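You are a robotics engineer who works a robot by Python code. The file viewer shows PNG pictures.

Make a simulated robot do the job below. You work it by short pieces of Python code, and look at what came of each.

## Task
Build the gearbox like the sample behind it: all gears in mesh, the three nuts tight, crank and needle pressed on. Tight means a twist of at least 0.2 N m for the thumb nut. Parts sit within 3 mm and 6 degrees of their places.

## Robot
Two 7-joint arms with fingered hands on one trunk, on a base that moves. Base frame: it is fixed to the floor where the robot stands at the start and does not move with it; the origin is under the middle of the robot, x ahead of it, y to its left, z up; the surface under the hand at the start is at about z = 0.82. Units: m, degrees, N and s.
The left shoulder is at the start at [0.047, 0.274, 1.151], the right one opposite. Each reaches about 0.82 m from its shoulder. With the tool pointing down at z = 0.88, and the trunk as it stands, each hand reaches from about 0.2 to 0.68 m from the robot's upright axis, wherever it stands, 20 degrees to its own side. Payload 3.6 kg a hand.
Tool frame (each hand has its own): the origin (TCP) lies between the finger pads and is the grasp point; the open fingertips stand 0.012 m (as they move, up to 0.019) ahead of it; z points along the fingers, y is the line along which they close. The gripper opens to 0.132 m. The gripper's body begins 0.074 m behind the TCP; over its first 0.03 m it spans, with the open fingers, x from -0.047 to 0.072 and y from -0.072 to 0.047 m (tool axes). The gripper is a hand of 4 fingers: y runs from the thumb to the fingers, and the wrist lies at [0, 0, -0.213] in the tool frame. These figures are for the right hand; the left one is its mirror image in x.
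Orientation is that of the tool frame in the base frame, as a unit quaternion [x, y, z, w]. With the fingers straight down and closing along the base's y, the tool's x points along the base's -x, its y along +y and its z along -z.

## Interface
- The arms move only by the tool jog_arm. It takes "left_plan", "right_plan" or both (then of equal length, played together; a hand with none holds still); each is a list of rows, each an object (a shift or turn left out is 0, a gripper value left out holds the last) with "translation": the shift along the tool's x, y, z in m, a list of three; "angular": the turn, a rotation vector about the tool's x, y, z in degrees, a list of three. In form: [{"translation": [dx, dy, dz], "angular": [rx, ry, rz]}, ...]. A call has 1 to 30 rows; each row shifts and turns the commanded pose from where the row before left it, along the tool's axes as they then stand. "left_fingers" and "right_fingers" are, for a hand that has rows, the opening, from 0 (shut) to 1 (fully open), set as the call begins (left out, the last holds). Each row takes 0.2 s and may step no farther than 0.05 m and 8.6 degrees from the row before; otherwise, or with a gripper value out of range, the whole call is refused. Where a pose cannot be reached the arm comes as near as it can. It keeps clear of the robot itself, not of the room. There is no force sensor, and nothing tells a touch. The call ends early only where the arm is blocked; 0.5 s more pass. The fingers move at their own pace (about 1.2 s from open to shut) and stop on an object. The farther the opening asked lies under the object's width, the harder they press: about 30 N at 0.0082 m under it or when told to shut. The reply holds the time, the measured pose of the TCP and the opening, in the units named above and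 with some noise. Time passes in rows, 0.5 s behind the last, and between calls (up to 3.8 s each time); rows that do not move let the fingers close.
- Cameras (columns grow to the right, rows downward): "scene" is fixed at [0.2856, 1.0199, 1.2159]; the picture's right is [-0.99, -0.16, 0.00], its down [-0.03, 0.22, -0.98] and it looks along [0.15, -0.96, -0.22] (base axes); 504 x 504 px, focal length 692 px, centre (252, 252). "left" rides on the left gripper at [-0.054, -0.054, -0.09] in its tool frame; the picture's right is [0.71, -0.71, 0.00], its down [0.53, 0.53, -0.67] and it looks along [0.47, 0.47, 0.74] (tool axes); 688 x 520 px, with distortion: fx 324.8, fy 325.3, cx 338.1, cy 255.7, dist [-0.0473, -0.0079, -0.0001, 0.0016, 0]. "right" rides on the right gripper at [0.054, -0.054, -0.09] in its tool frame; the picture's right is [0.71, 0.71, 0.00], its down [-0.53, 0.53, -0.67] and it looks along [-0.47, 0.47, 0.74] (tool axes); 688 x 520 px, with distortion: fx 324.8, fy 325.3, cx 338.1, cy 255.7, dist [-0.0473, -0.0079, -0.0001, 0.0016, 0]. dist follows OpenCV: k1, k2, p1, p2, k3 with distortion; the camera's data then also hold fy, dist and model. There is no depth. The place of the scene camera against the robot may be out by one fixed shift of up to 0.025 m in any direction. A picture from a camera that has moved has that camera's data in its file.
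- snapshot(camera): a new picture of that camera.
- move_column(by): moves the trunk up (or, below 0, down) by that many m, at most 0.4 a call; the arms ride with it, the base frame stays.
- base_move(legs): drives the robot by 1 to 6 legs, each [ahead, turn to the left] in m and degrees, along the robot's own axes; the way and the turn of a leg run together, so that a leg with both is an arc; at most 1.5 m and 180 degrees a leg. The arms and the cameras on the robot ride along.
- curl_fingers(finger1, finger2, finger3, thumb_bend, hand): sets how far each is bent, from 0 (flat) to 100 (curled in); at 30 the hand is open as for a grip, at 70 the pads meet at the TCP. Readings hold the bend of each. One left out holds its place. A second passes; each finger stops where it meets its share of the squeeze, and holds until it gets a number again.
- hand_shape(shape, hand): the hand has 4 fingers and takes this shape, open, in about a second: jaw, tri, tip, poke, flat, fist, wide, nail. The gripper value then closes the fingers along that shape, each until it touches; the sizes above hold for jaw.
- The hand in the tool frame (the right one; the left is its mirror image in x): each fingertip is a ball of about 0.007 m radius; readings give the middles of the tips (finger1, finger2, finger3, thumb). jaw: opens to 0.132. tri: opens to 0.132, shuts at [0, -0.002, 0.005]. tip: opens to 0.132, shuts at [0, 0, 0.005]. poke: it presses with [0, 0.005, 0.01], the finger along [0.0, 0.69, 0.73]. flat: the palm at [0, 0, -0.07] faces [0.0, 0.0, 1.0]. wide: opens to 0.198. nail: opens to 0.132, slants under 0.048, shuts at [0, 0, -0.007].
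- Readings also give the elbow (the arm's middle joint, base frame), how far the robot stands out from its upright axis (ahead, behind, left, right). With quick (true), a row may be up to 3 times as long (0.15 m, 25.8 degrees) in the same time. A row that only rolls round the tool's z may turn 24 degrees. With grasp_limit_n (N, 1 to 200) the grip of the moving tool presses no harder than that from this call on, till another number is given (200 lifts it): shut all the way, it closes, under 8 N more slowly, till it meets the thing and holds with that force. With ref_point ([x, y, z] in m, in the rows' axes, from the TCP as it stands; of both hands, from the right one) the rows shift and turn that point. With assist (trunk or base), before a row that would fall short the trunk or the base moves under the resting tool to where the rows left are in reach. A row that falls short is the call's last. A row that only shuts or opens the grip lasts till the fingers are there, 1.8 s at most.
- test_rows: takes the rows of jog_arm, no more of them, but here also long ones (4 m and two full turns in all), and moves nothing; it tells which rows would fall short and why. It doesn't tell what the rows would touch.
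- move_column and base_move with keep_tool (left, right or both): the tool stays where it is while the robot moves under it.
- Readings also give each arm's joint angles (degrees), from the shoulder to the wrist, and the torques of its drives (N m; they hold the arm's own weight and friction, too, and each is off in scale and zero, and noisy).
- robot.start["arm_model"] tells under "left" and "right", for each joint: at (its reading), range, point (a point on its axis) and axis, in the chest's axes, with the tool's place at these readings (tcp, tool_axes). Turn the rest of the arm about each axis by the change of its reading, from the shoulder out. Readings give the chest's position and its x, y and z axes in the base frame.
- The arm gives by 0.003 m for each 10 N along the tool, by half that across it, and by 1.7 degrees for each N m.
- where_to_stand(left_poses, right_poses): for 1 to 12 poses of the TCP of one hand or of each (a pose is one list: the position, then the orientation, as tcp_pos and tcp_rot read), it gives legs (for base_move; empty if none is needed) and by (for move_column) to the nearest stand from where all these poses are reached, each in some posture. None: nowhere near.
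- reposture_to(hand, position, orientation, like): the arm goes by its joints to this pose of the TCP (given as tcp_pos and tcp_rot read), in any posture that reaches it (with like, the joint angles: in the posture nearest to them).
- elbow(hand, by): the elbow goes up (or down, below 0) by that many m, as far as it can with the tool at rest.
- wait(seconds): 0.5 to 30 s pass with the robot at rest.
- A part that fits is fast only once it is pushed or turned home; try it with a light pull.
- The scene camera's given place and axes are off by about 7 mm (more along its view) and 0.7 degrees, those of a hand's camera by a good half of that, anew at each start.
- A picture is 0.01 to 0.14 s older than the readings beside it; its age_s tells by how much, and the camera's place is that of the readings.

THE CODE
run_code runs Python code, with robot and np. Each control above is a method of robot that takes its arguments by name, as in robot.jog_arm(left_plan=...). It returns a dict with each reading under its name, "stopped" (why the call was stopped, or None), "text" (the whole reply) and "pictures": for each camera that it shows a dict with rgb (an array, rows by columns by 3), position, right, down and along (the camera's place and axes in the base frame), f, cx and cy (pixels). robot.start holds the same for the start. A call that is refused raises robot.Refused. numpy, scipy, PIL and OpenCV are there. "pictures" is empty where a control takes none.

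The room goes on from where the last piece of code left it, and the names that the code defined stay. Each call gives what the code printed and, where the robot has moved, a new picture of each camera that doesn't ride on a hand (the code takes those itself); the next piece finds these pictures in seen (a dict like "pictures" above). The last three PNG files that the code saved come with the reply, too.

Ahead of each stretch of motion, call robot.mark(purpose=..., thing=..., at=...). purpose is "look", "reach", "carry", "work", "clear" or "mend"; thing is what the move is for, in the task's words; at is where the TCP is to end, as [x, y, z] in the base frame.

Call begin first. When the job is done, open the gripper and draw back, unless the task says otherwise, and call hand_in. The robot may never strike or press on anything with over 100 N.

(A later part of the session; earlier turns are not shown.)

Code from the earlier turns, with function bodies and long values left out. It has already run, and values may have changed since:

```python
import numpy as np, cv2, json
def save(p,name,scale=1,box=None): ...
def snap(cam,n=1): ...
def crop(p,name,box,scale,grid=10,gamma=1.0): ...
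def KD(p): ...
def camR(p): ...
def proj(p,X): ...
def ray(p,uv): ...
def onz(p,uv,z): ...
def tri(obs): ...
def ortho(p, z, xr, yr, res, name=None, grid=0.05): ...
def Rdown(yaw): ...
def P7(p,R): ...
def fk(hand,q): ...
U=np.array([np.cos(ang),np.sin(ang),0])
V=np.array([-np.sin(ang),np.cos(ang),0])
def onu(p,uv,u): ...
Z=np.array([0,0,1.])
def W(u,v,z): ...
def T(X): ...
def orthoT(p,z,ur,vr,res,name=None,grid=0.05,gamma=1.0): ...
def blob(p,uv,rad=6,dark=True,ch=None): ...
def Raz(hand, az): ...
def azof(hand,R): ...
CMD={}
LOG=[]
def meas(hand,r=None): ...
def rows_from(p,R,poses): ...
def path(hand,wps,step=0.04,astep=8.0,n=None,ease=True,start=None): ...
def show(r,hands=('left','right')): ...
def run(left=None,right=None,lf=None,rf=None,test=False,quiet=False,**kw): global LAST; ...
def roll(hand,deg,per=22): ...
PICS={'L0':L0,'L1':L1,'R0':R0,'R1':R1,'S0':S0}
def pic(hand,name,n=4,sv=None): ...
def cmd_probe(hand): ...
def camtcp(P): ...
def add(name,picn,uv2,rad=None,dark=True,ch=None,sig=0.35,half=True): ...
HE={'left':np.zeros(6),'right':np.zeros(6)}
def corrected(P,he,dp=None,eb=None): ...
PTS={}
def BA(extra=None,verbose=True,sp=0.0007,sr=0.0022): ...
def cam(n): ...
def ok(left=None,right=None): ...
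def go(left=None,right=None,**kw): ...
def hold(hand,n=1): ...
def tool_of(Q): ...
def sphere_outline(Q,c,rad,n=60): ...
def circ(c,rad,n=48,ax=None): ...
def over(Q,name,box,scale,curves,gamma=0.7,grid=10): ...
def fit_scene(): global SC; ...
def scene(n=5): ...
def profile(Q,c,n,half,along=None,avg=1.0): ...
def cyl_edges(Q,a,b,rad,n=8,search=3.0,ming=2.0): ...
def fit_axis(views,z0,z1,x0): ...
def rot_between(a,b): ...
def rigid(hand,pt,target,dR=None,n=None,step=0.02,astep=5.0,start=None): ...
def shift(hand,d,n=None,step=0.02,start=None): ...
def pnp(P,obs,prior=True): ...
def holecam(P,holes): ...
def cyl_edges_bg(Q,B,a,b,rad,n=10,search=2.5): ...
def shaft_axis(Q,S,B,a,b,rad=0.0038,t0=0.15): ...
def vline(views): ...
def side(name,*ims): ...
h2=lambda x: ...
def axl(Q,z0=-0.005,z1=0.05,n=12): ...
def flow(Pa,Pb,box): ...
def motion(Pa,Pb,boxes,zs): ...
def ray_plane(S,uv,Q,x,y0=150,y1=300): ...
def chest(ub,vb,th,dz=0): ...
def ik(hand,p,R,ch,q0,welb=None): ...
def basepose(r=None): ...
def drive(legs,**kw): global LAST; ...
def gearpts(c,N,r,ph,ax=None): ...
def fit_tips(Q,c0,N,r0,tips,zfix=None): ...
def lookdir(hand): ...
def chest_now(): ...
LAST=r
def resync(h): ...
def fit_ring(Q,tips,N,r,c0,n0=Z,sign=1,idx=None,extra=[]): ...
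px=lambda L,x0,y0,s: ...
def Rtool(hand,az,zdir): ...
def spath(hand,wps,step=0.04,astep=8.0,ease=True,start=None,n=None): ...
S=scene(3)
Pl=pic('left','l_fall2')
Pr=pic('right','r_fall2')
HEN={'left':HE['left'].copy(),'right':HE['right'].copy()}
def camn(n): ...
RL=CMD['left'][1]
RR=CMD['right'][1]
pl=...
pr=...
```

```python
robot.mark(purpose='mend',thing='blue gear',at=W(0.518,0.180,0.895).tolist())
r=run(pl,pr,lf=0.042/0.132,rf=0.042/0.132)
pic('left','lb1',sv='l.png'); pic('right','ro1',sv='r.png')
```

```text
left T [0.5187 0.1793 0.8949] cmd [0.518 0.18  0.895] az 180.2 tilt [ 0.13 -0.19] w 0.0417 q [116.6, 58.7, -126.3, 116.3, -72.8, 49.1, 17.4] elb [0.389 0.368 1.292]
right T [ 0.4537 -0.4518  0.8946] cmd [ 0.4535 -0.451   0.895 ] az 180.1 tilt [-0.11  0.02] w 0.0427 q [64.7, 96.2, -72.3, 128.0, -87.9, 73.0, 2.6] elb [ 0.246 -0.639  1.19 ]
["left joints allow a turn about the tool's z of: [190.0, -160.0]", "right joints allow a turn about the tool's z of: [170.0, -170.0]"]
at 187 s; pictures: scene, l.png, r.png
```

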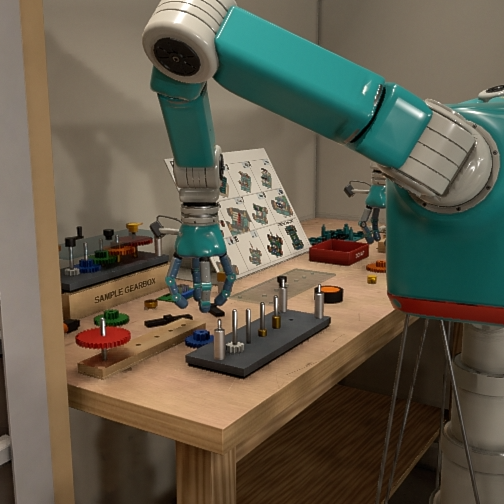

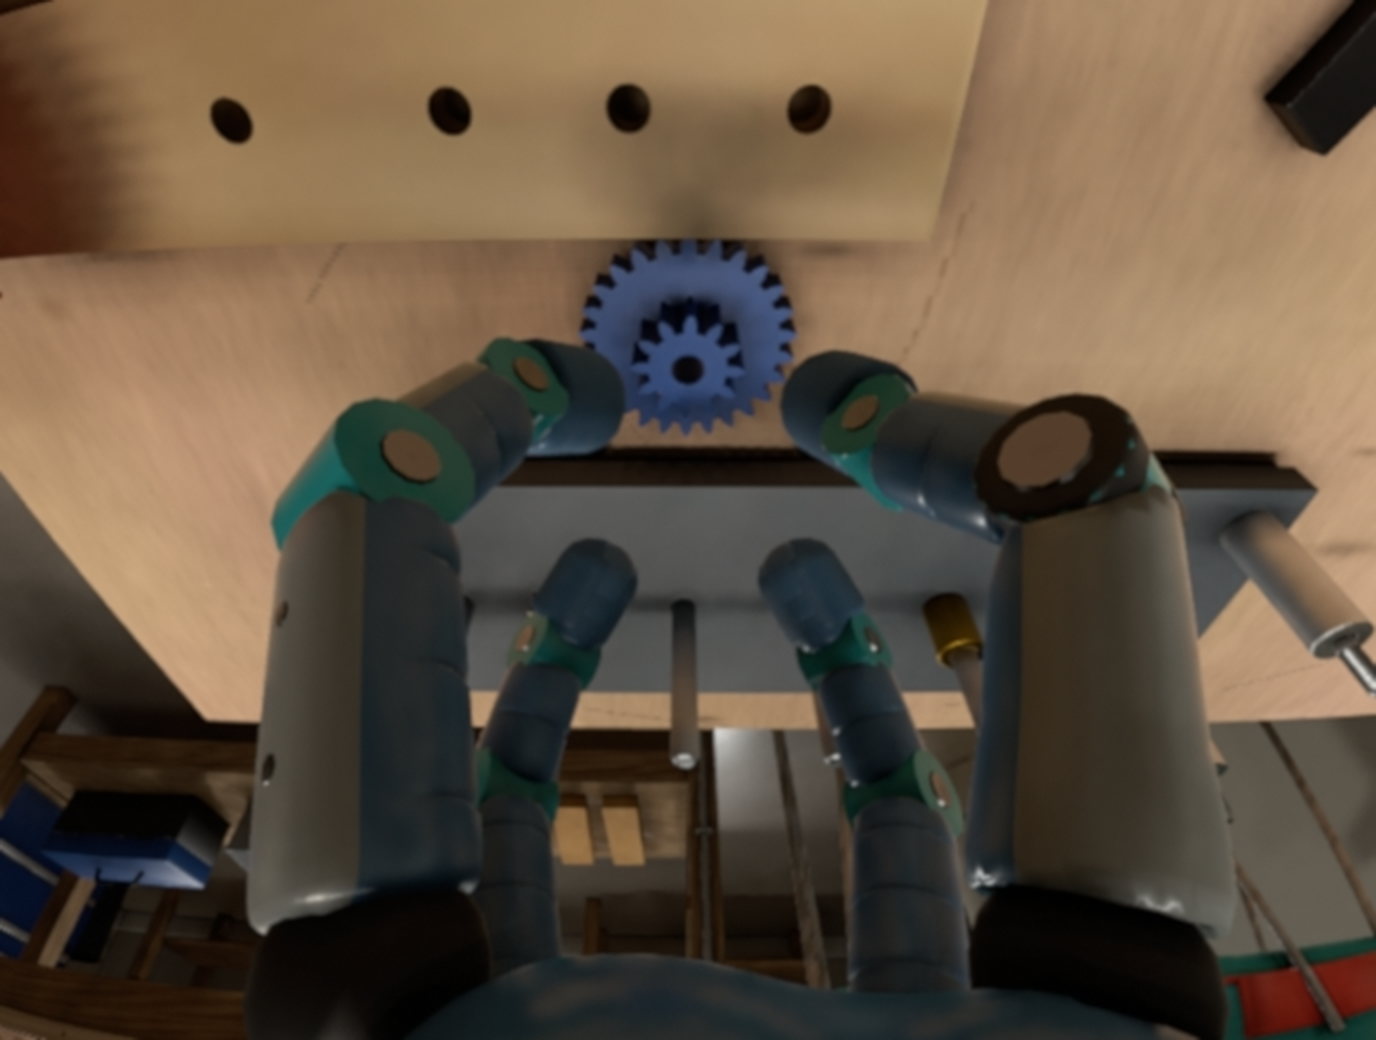

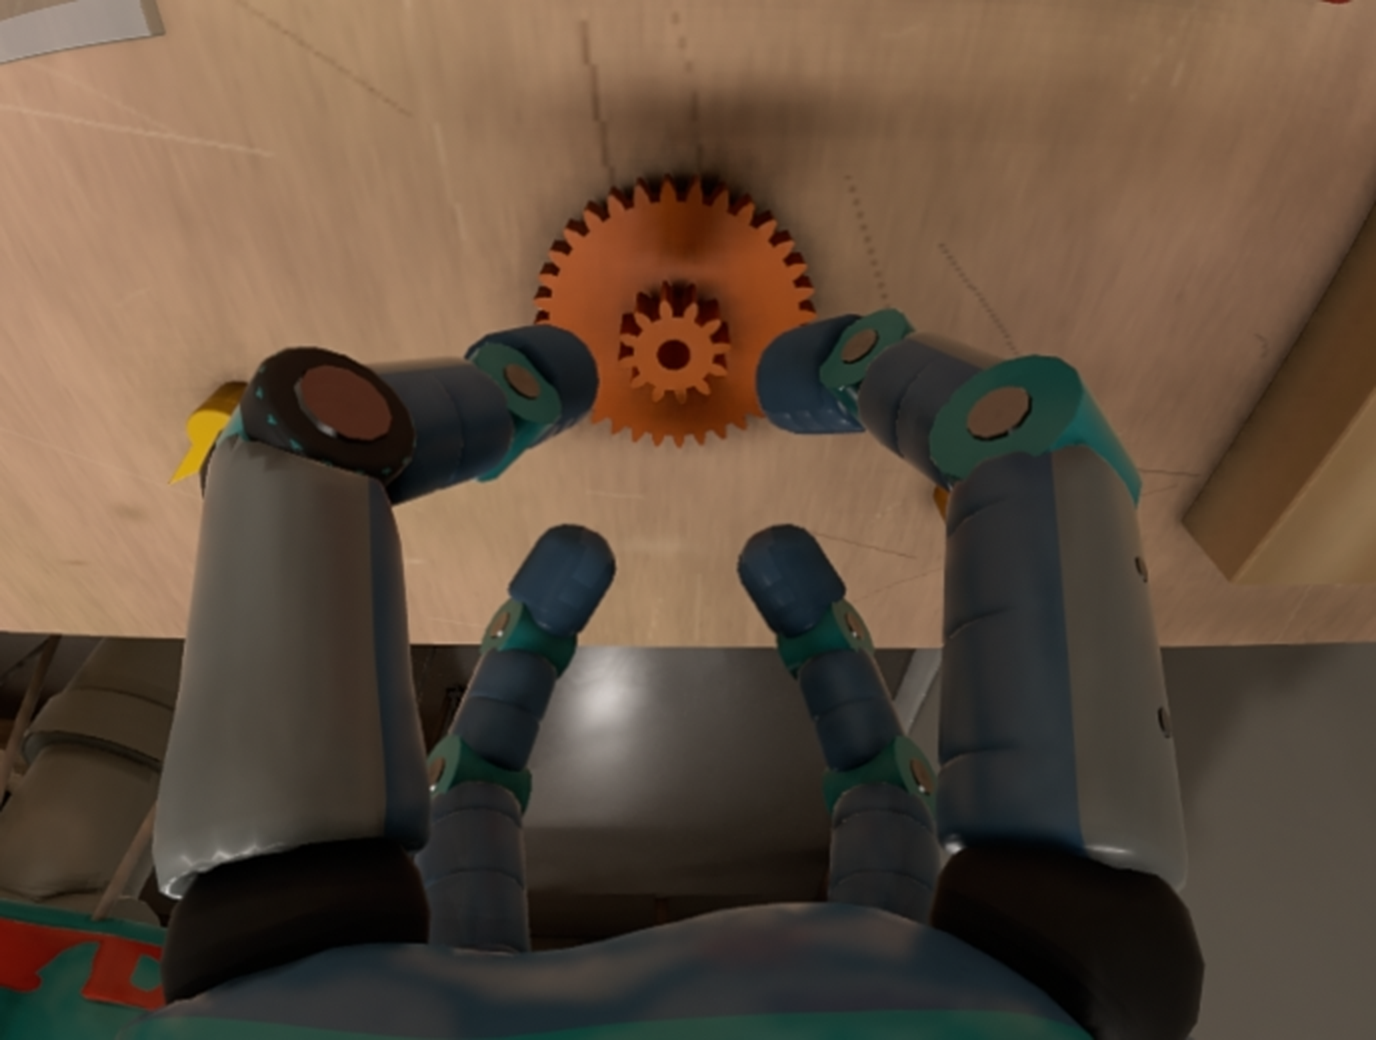

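```python
from scipy.ndimage import map_coordinates, gaussian_filter
from scipy.optimize import minimize
def tooth_outline(N,m=0.002,n=7):
    """outline points (r,theta) and outward normals of one tooth (involute-like), tooth centred at theta=0"""
    rp=N*m/2; ra=rp+m; rf=rp-1.25*m; al=np.radians(20); rb=rp*np.cos(al)
    inv=lambda a: np.tan(a)-a
    def half(r):
        r_=max(r,rb); return (np.pi*m/2-0.0005)/(2*rp)+inv(al)-inv(np.arccos(rb/r_))
    rs=np.linspace(rf,ra,n)
    pts=[(r,-half(r)) for r in rs]+[(ra,0.)]+[(r,half(r)) for r in rs[::-1]]+[(rf,np.pi/N)]
    return np.array(pts)
def gear_outline(N):
    t=tooth_outline(N); P=np.concatenate([np.c_[t[:,0]*np.cos(t[:,1]+2*np.pi*k/N),t[:,0]*np.sin(t[:,1]+2*np.pi*k/N)] for k in range(N)])
    d=np.roll(P,-1,0)-np.roll(P,1,0); nrm=np.c_[d[:,1],-d[:,0]]; nrm/=np.linalg.norm(nrm,axis=1,keepdims=True)
    return P,nrm
def place(P2,c,ph,n=Z):
    n=n/np.linalg.norm(n); a=np.cross(V,n); a/=np.linalg.norm(a); b=np.cross(n,a); t=np.radians(ph)
    a2=np.cos(t)*a+np.sin(t)*b; b2=-np.sin(t)*a+np.cos(t)*b
    return c+P2[:,:1]*a2+P2[:,1:2]*b2
def rect(Q,c,half=0.045,res=0.0001,gamma=0.7):
    g=np.arange(-half,half,res); A,B=np.meshgrid(g,g)   # picture: up=+u, left=+v
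    X=c+(-B.ravel())[:,None]*U+(-A.ravel())[:,None]*V
    uv=proj(Q,X).astype(np.float32).reshape(len(g),len(g),2)
    im=cv2.remap(Q['rgb'].astype(np.uint8),uv[...,0],uv[...,1],cv2.INTER_CUBIC)
    return (255*(im/255.)**gamma).astype(np.uint8)
def fit_face(Q,N,c0,ph0,chan,tilt=False,hole=None,sel=None,n0=Z,fixz=False):
    P,nr=gear_outline(N); I=gaussian_filter((Q['rgb'].astype(float)@np.array(chan,float)),0.5)
    if sel is not None:
        k=sel(np.degrees(np.arctan2(P[:,1],P[:,0]))+ph0); P=P[k]; nr=nr[k]
    w=np.ones(len(P))
    if hole:
        t=np.linspace(0,2*np.pi,40,endpoint=False); H=hole*np.c_[np.cos(t),np.sin(t)]
        P=np.r_[P,H]; nr=np.r_[nr,-H/hole]; w=np.r_[w,np.ones(40)]
    def unpack(x):
        c=c0+1e-3*(x[0]*U+x[1]*V)+(0 if fixz else 1e-3*x[2])*dray
        n=n0+(np.radians(x[4])*U+np.radians(x[5])*V if tilt else 0)
        return c,ph0+x[3],n/np.linalg.norm(n)
    dray=(c0-Q['position']); dray/=np.linalg.norm(dray)
    def f(x,e=0.0005):
        c,ph,n=unpack(x); a=proj(Q,place(P-e*nr,c,ph,n)); b=proj(Q,place(P+e*nr,c,ph,n))
        d=map_coordinates(I,a[:,::-1].T,order=1)-map_coordinates(I,b[:,::-1].T,order=1)
        return -np.mean(w*np.tanh(d/25))
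    best=None
    for dp in np.linspace(-180/N,180/N,5)[:-1]:
        for dz in (-3,0,3):
            s=minimize(f,[0,0,dz,dp,0,0],method='Powell',options=dict(xtol=0.02,ftol=1e-4))
            if best is None or s.fun<best.fun: best=s
    c,ph,n=unpack(best.x); return c,ph%(360/N),n,best.fun
Q=camn('lb1')
c0=onz(Q,(344,184.5),0.8415); print('hole',T(c0))
c,ph,n,sc=fit_face(Q,12,c0,0,[0,0.5,0.5],hole=0.0042); print('pinion',T(c),ph,sc)
cw,phw,n,sc=fit_face(Q,26,c-0.012*Z,0,[-1,0,1],sel=lambda a: np.cos(np.radians(a))>-0.2); print('wheel',T(cw),phw,sc)
over(Q,'a.png',(270,100,420,240),8,[place(gear_outline(12)[0],c,ph),(place(gear_outline(26)[0],cw,phw),1)])
Q2=camn('ro1'); c0=onz(Q2,(336.5,176.5),0.8415); print('hole',T(c0))
co,pho,n,sc=fit_face(Q2,12,c0,0,[0.5,0.5,0],hole=0.0042); print('pinion',T(co),pho,sc)
cow,phow,n,sc=fit_face(Q2,34,co-0.012*Z,0,[1,0,-0.5],sel=lambda a: np.cos(np.radians(a))>0.1); print('wheel',T(cow),phow,sc)
over(Q2,'b.png',(255,80,420,240),8,[place(gear_outline(12)[0],co,pho),(place(gear_outline(34)[0],cow,phow),1)])
```

```text
hole [0.5194 0.1817 0.8415]
pinion [0.5192 0.1819 0.8411] 27.180738541868998 -0.6718859975534729
wheel [0.5211 0.182  0.8325] 13.403767738928078 -0.658446395088783
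hole [ 0.4544 -0.4519  0.8415]
pinion [ 0.4542 -0.4519  0.8418] 9.373948929174242 -0.8276766702251329
wheel [ 0.4553 -0.4519  0.8315] 2.3158863829644307 -0.8847761012019675
at 187 s; pictures: a.png, b.png
```

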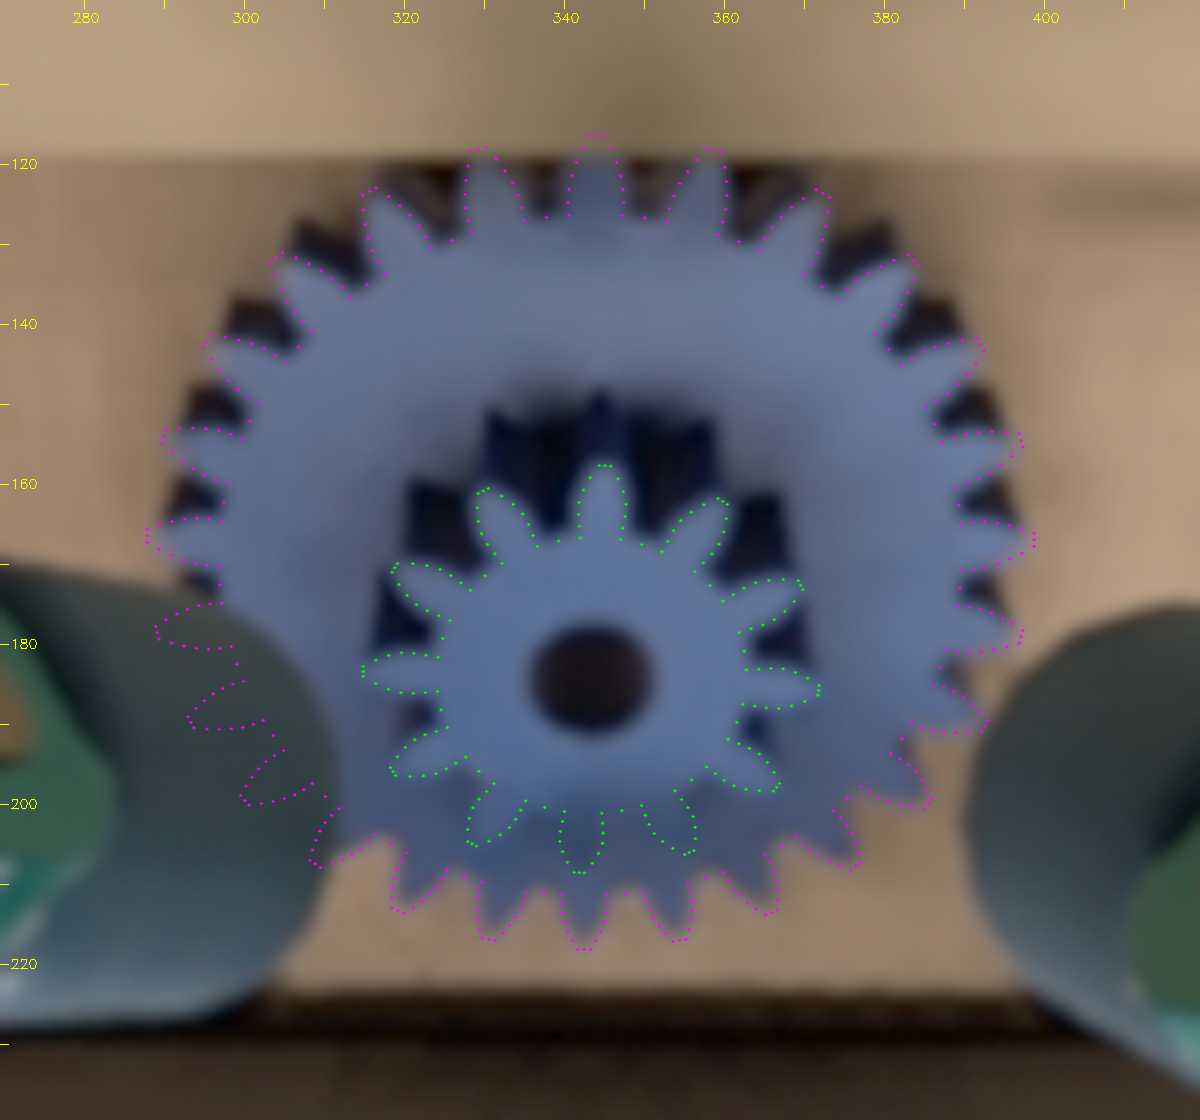

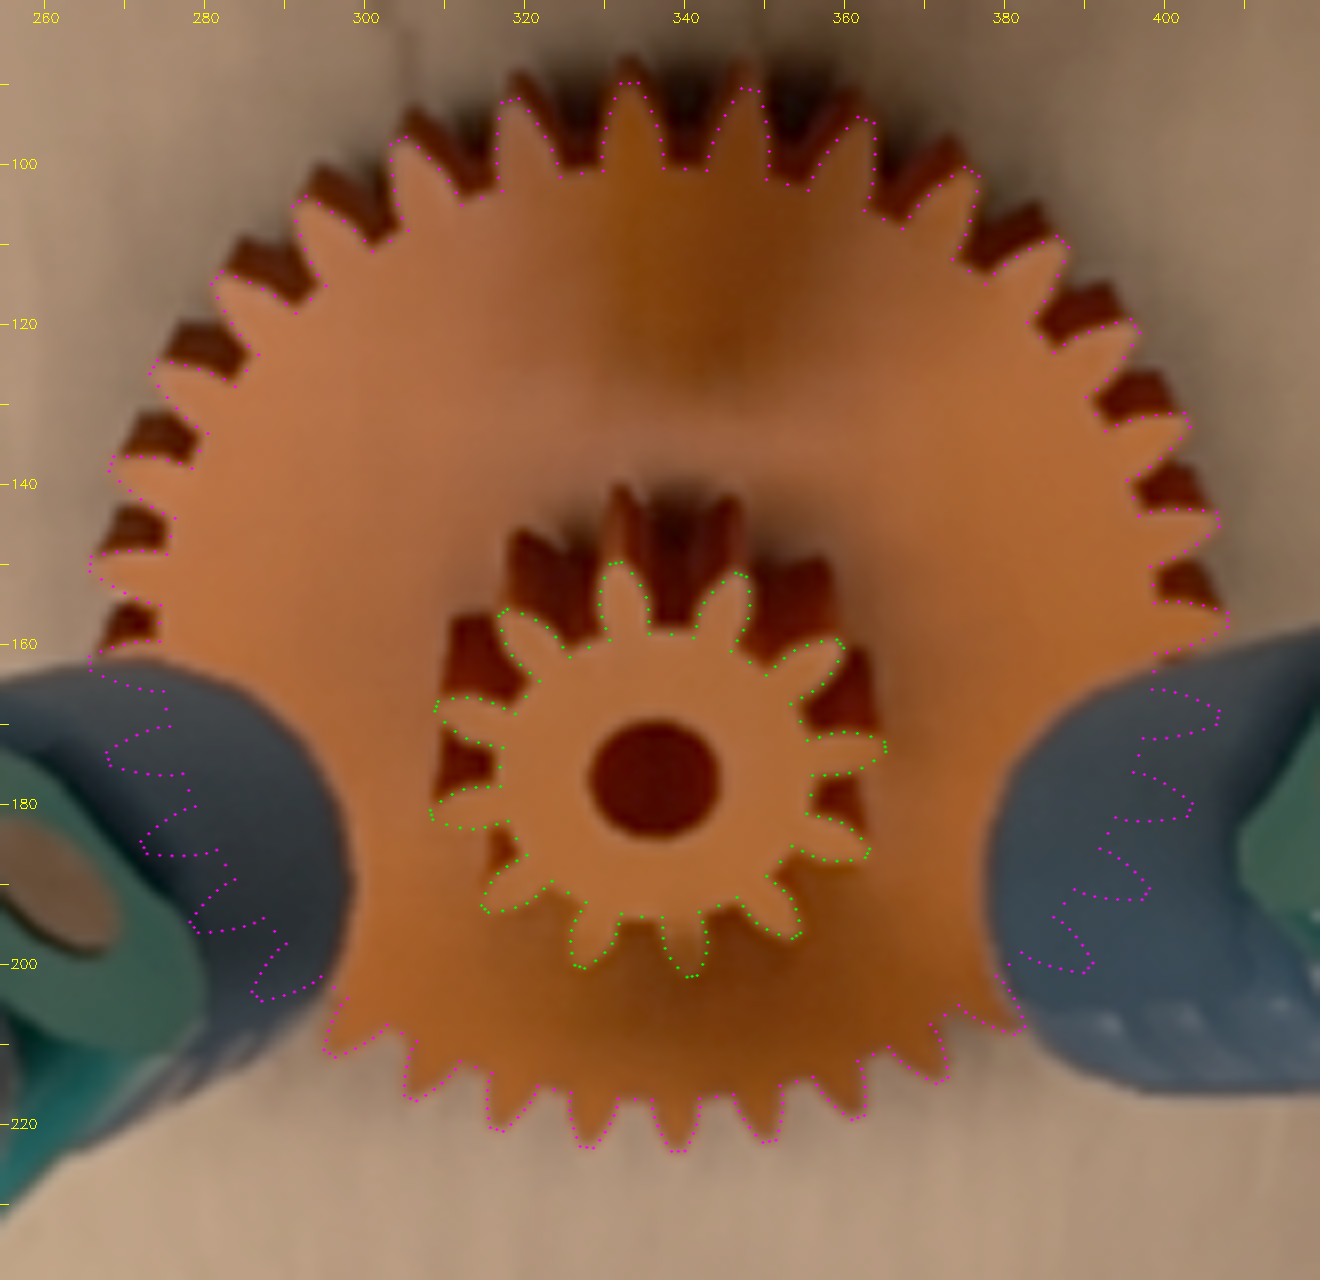

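```python
robot.mark(purpose='reach',thing='blue gear',at=W(0.5195,0.1825,0.8415).tolist())
p=path('left',[(W(0.5193,0.1825,0.862),177.2),(W(0.5193,0.1825,0.8425),177.2)],step=0.018)
r=go(p,lf=0.033/0.132)
pic('left','lb2',sv='l.png')
Q=camn('lb2'); print(r['left_joint torques'])
c,ph,n,sc=fit_face(Q,12,W(0.5192,0.1819,0.8411),-2.8,[0,0.5,0.5],hole=0.0042); print('pinion',T(c),ph,sc)
pm,Rm=meas('left'); print('in tool',Rm.inv().apply(c-pm).round(4))
over(Q,'a.png',(250,160,450,340),6,[place(gear_outline(12)[0],c,ph)])
```

```text
left T [0.5212 0.1816 0.8486] cmd [0.5193 0.1825 0.8425] az 177.2 tilt [0.19 0.12] w 0.0315 q [108.8, 56.3, -124.5, 113.9, -79.6, 47.3, 18.2] elb [0.407 0.365 1.257]
["left joints allow a turn about the tool's z of: [190.0, -160.0]"]
[5.2, -0.62, 0.68, 0.75, 0.02, -0.1, 0.14]
pinion [0.5187 0.1814 0.8413] 27.10008301779103 -0.48390212542955685
in tool [0.002  0.0016 0.0073]
at 188 s; pictures: scene, l.png, a.png
```

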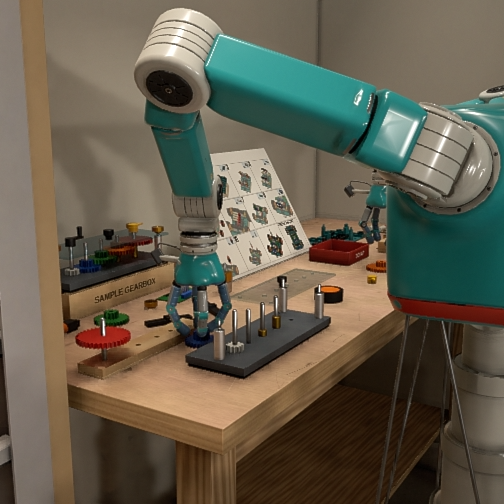

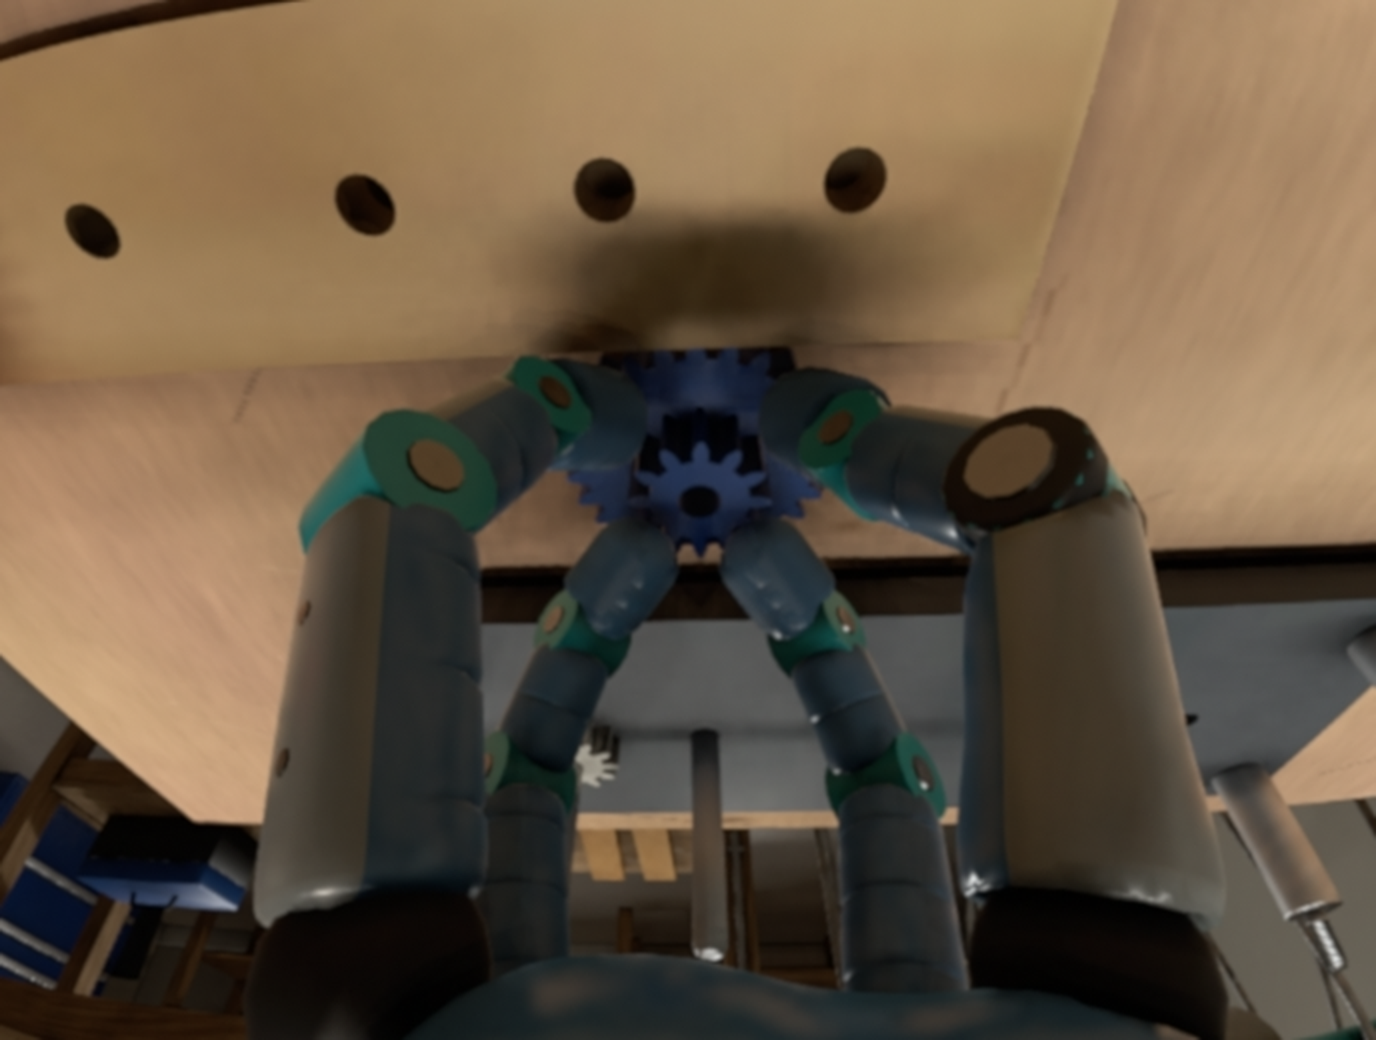

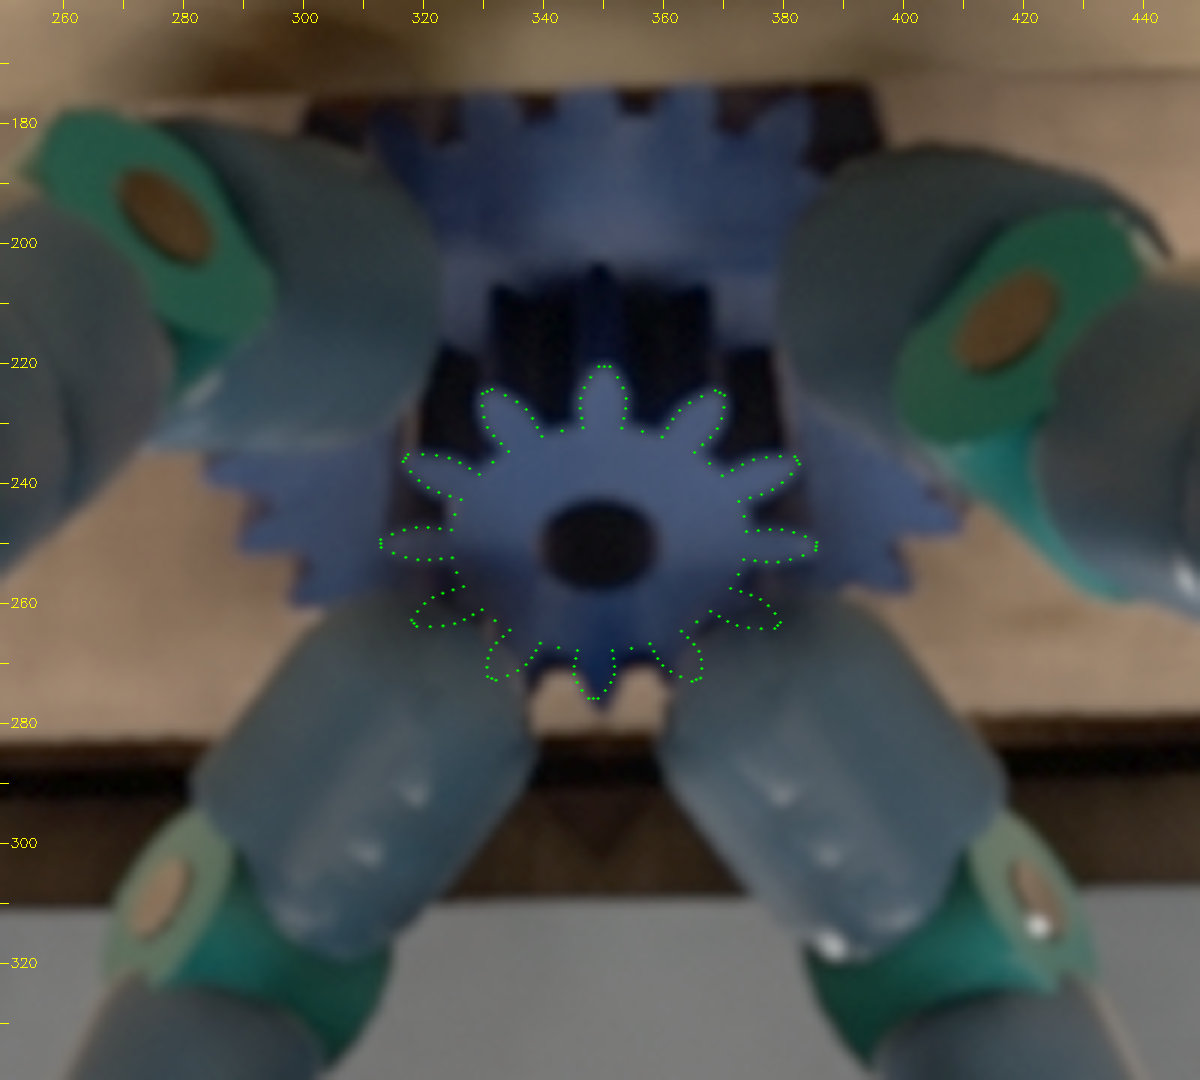

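```python
print(LOG[-2][1]['left_joint torques'],LOG[-1][1]['left_joint torques'])
print(LAST['text'])
pt,Rt=tool_of(PICS['lb2']); print(T(pt))
S=scene(5); crop(S,'a.png',(160,280,260,370),12,gamma=0.7);
print(LOG[-1][0])
```

```text
[10.15, 1.31, 3.63, -0.5, 0.01, 0.04, 0.14] [5.2, -0.62, 0.68, 0.75, 0.02, -0.1, 0.14]
t: 187.8
left_tcp_pos: [0.5509, -0.0336, 0.8486]
left_tcp_rot: [-0.171, 0.985, 0.0, 0.002]
left_grip_width: 0.0315
left_shape: jaw
left_bend: [60.0, 66.0, 67.0, 61.0]
left_fingertips: [[-0.0237, -0.0001, 0.0047], [0.0002, 0.0159, 0.0018], [0.0156, 0.0005, 0.002], [0.0003, -0.0231, 0.0059]]
left_joint angles: [108.8, 56.3, -124.5, 113.9, -79.6, 47.3, 18.2]
left_joint torques: [5.2, -0.62, 0.68, 0.75, 0.02, -0.1, 0.14]
left_elbow: [0.5158, 0.1795, 1.2572]
right_tcp_pos: [0.2441, -0.5912, 0.8948]
right_tcp_rot: [0.831, -0.556, -0.001, -0.002]
right_grip_width: 0.0427
right_shape: jaw
right_bend: [58.0, 58.0, 58.0, 57.0]
right_fingertips: [[0.0266, -0.0002, 0.0054], [0.0008, 0.0274, 0.0045], [-0.0269, -0.0005, 0.0047], [-0.0001, -0.0269, 0.0043]]
right_joint angles: [64.9, 96.3, -72.1, 128.1, -87.6, 73.2, 2.5]
right_joint torques: [7.12, 6.03, 5.25, -0.13, 0.05, 0.02, 0.0]
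right_elbow: [-0.019, -0.6834, 1.1905]
left joints allow a turn about the tool's z of: [190.0, -160.0]
trunk travel left (down, up): [-0.401, 0.275]
robot x, y, heading: [0.0755, -0.0974, -22.2]
stands out: [0.52, 0.251, 0.499, 0.65]
chest position: [0.0834, -0.1026, 1.1221]
chest axes: [[0.9262, -0.3752, -0.0383], [0.3755, 0.9268, 0.0004], [0.0353, -0.0148, 0.9993]]
[0.5179 0.1765 0.8486]
{'left_plan': [{'translation': [-0.0011887182100838794, 0.00037538469792119467, 0.00957100594388627], 'angular': [-5.296790712703587e-31, 1.7655969042345288e-31, 1.2387063054508225]}, {'translation': [-0.0013751890692328243, 0.0004671959126597926, 0.01748432462918159], 'angular': [7.945241378007232e-31, -1.765609195112718e-31, 1.4432082428556345]}, {'translation': [-0.00011152154830366041, 4.104847776230295e-05, 0.017547562488115065], 'angular': [8.827814158490288e-32, 0.0, 0.11808545169355802]}, {'translation': [-5.610722242968621e-19, 8.037861102318463e-19, 0.007897106938817067], 'angular': [0.0, 0.0, 0.0]}], 'left_fingers': 0.25}
at 188 s; pictures: a.png
```

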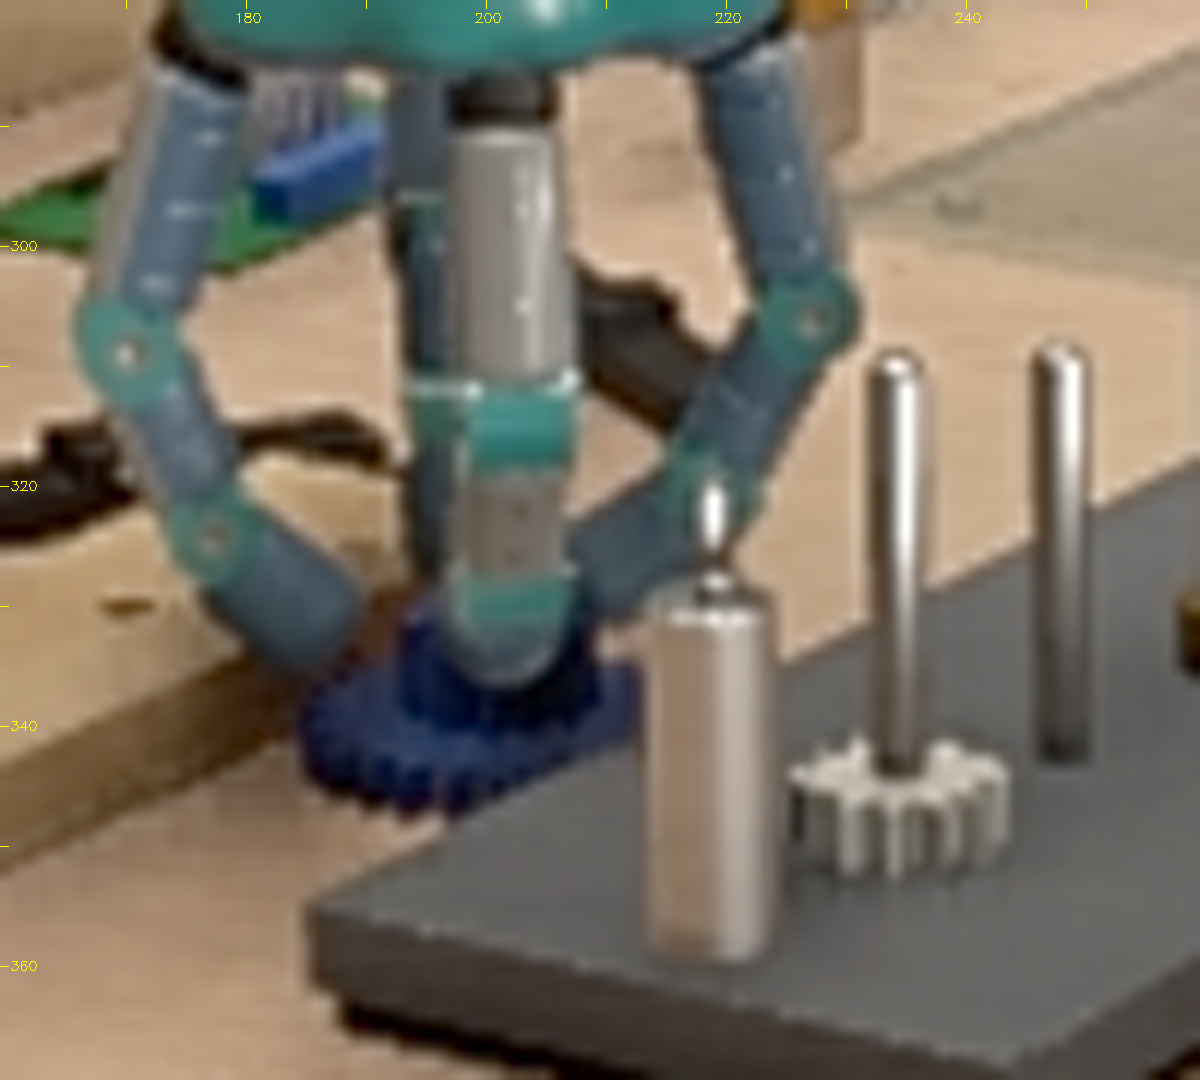

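```python
robot.mark(purpose='mend',thing='blue gear',at=W(0.5178,0.182,0.8415).tolist())
r=go(path('left',[(W(0.5185,0.1822,0.855),177.2)],n=1))
print(r['left_fingertips'])
pic('left','lb3')
Q=camn('lb3')
c,ph,n,sc=fit_face(Q,12,W(0.5187,0.1814,0.8413),-2.8,[0,0.5,0.5],hole=0.0042); print('pinion',T(c),ph,sc)
pm,Rm=meas('left'); print('in tool',Rm.inv().apply(c-pm).round(4))
over(Q,'a.png',(250,160,450,340),6,[place(gear_outline(12)[0],c,ph)])
S=scene(5); crop(S,'b.png',(160,280,260,370),12,gamma=0.7);
```

```text
left T [0.5196 0.1832 0.8538] cmd [0.5185 0.1822 0.855 ] az 177.3 tilt [-0.22  0.13] w 0.0322 q [109.5, 57.1, -124.3, 114.5, -79.1, 48.0, 17.8] elb [0.403 0.369 1.255]
["left joints allow a turn about the tool's z of: [190.0, -160.0]"]
[[-0.0237, -0.0001, 0.0047], [0.0006, 0.0248, 0.0058], [0.0249, 0.0001, 0.0061], [0.0003, -0.0231, 0.0059]]
pinion [0.5194 0.1829 0.8423] 27.234983182056492 -0.7483111916105748
in tool [ 0.0002 -0.0001  0.0115]
at 189 s; pictures: scene, a.png, b.png
```

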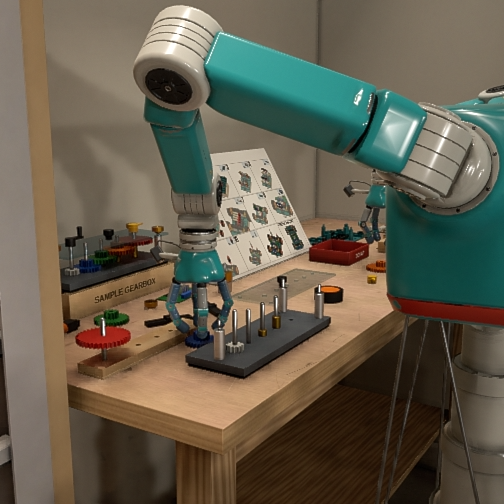

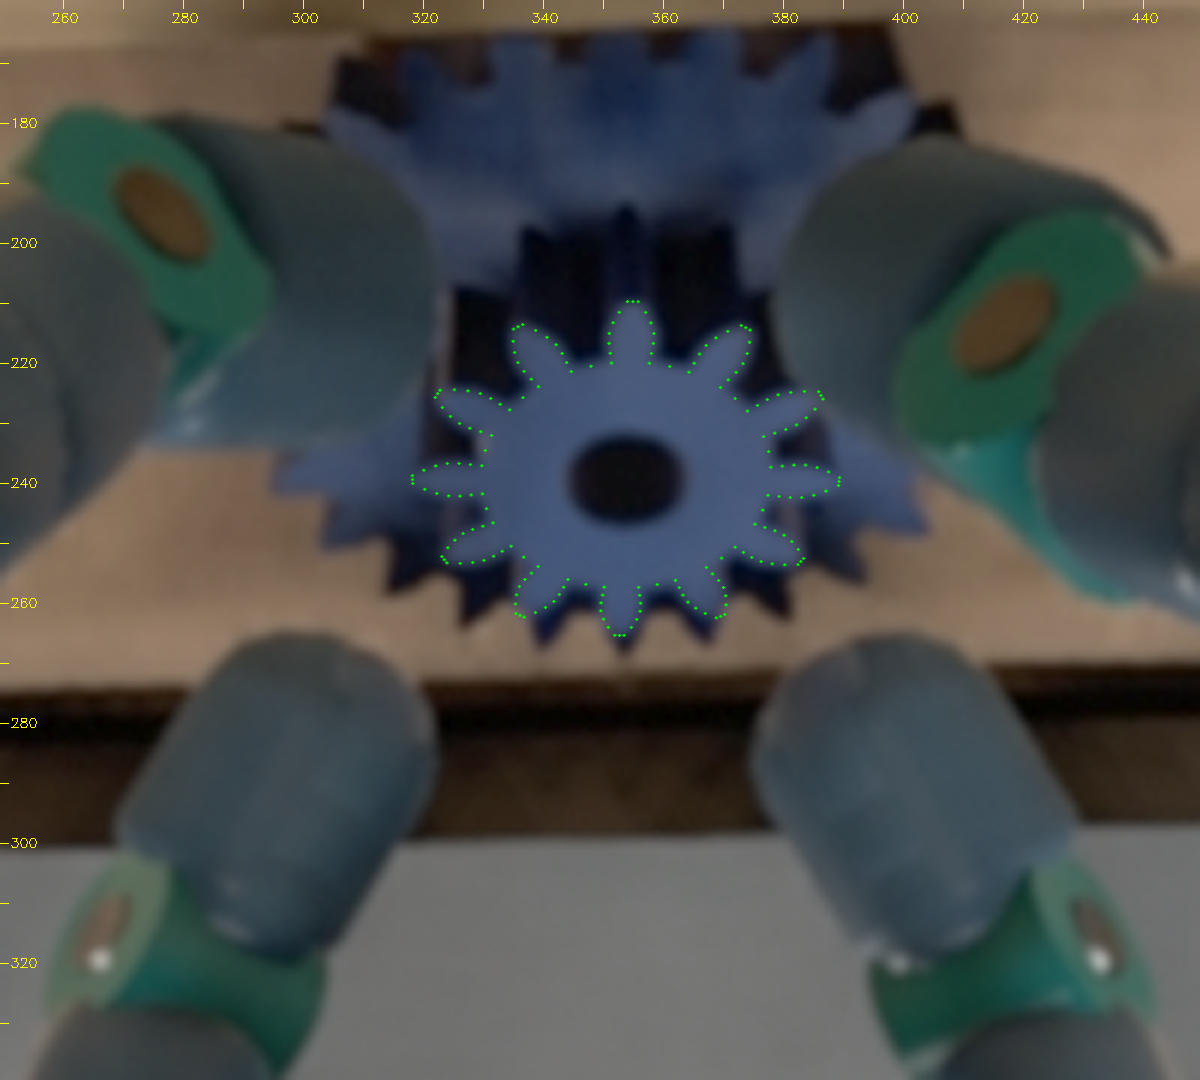

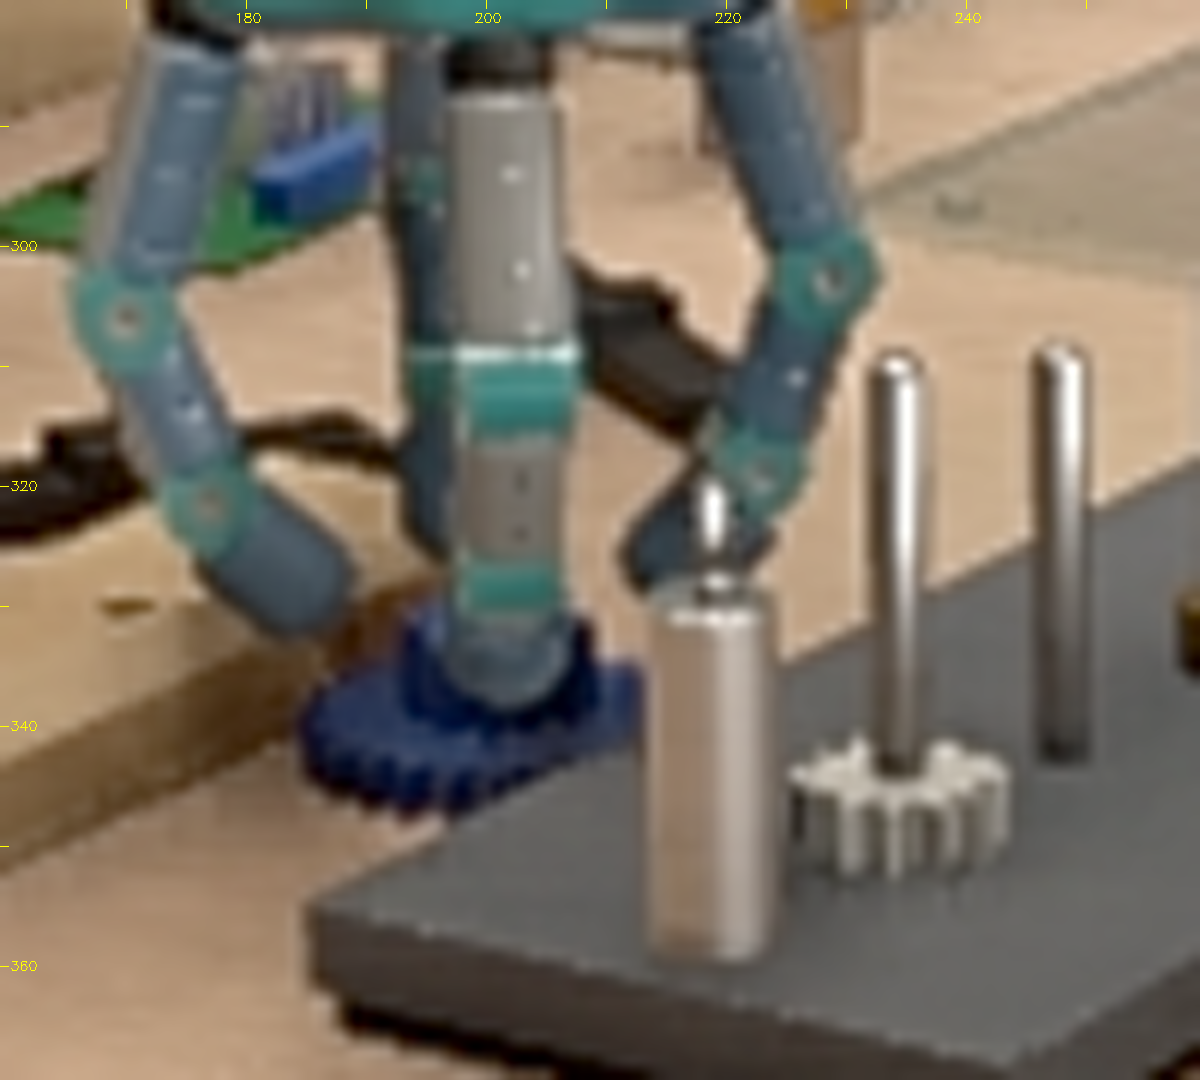

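```python
r=go(path('left',[(W(0.5182,0.1814,0.8418),177.2)],n=3),lf=0.038/0.132)
print(r['left_fingertips'],r['left_joint torques'])
pic('left','lb4')
Q=camn('lb4')
c,ph,n,sc=fit_face(Q,12,W(0.5187,0.1814,0.8413),-2.8,[0,0.5,0.5],hole=0.0042); print('pinion',T(c),ph,sc)
pm,Rm=meas('left'); print('in tool',Rm.inv().apply(c-pm).round(4))
over(Q,'a.png',(250,160,450,340),6,[place(gear_outline(12)[0],c,ph)])
S=scene(5); crop(S,'b.png',(160,280,260,370),12,gamma=0.7);
```

```text
left T [0.519  0.1815 0.8411] cmd [0.5182 0.1814 0.8418] az 177.3 tilt [-0.22  0.13] w 0.0375 q [108.0, 56.0, -124.7, 114.0, -80.8, 46.7, 19.1] elb [0.409 0.369 1.251]
["left joints allow a turn about the tool's z of: [190.0, -160.0]"]
[[-0.0256, 0.0001, 0.0049], [0.0002, 0.0259, 0.0048], [0.0267, 0.0001, 0.0046], [-0.0006, -0.0257, 0.0047]] [9.99, 2.22, 3.69, -0.3, 0.09, 0.09, 0.13]
pinion [0.5194 0.1819 0.8429] 27.270080826242182 -0.7655103560702031
in tool [-0.0006 -0.     -0.0018]
at 189 s; pictures: scene, a.png, b.png
```

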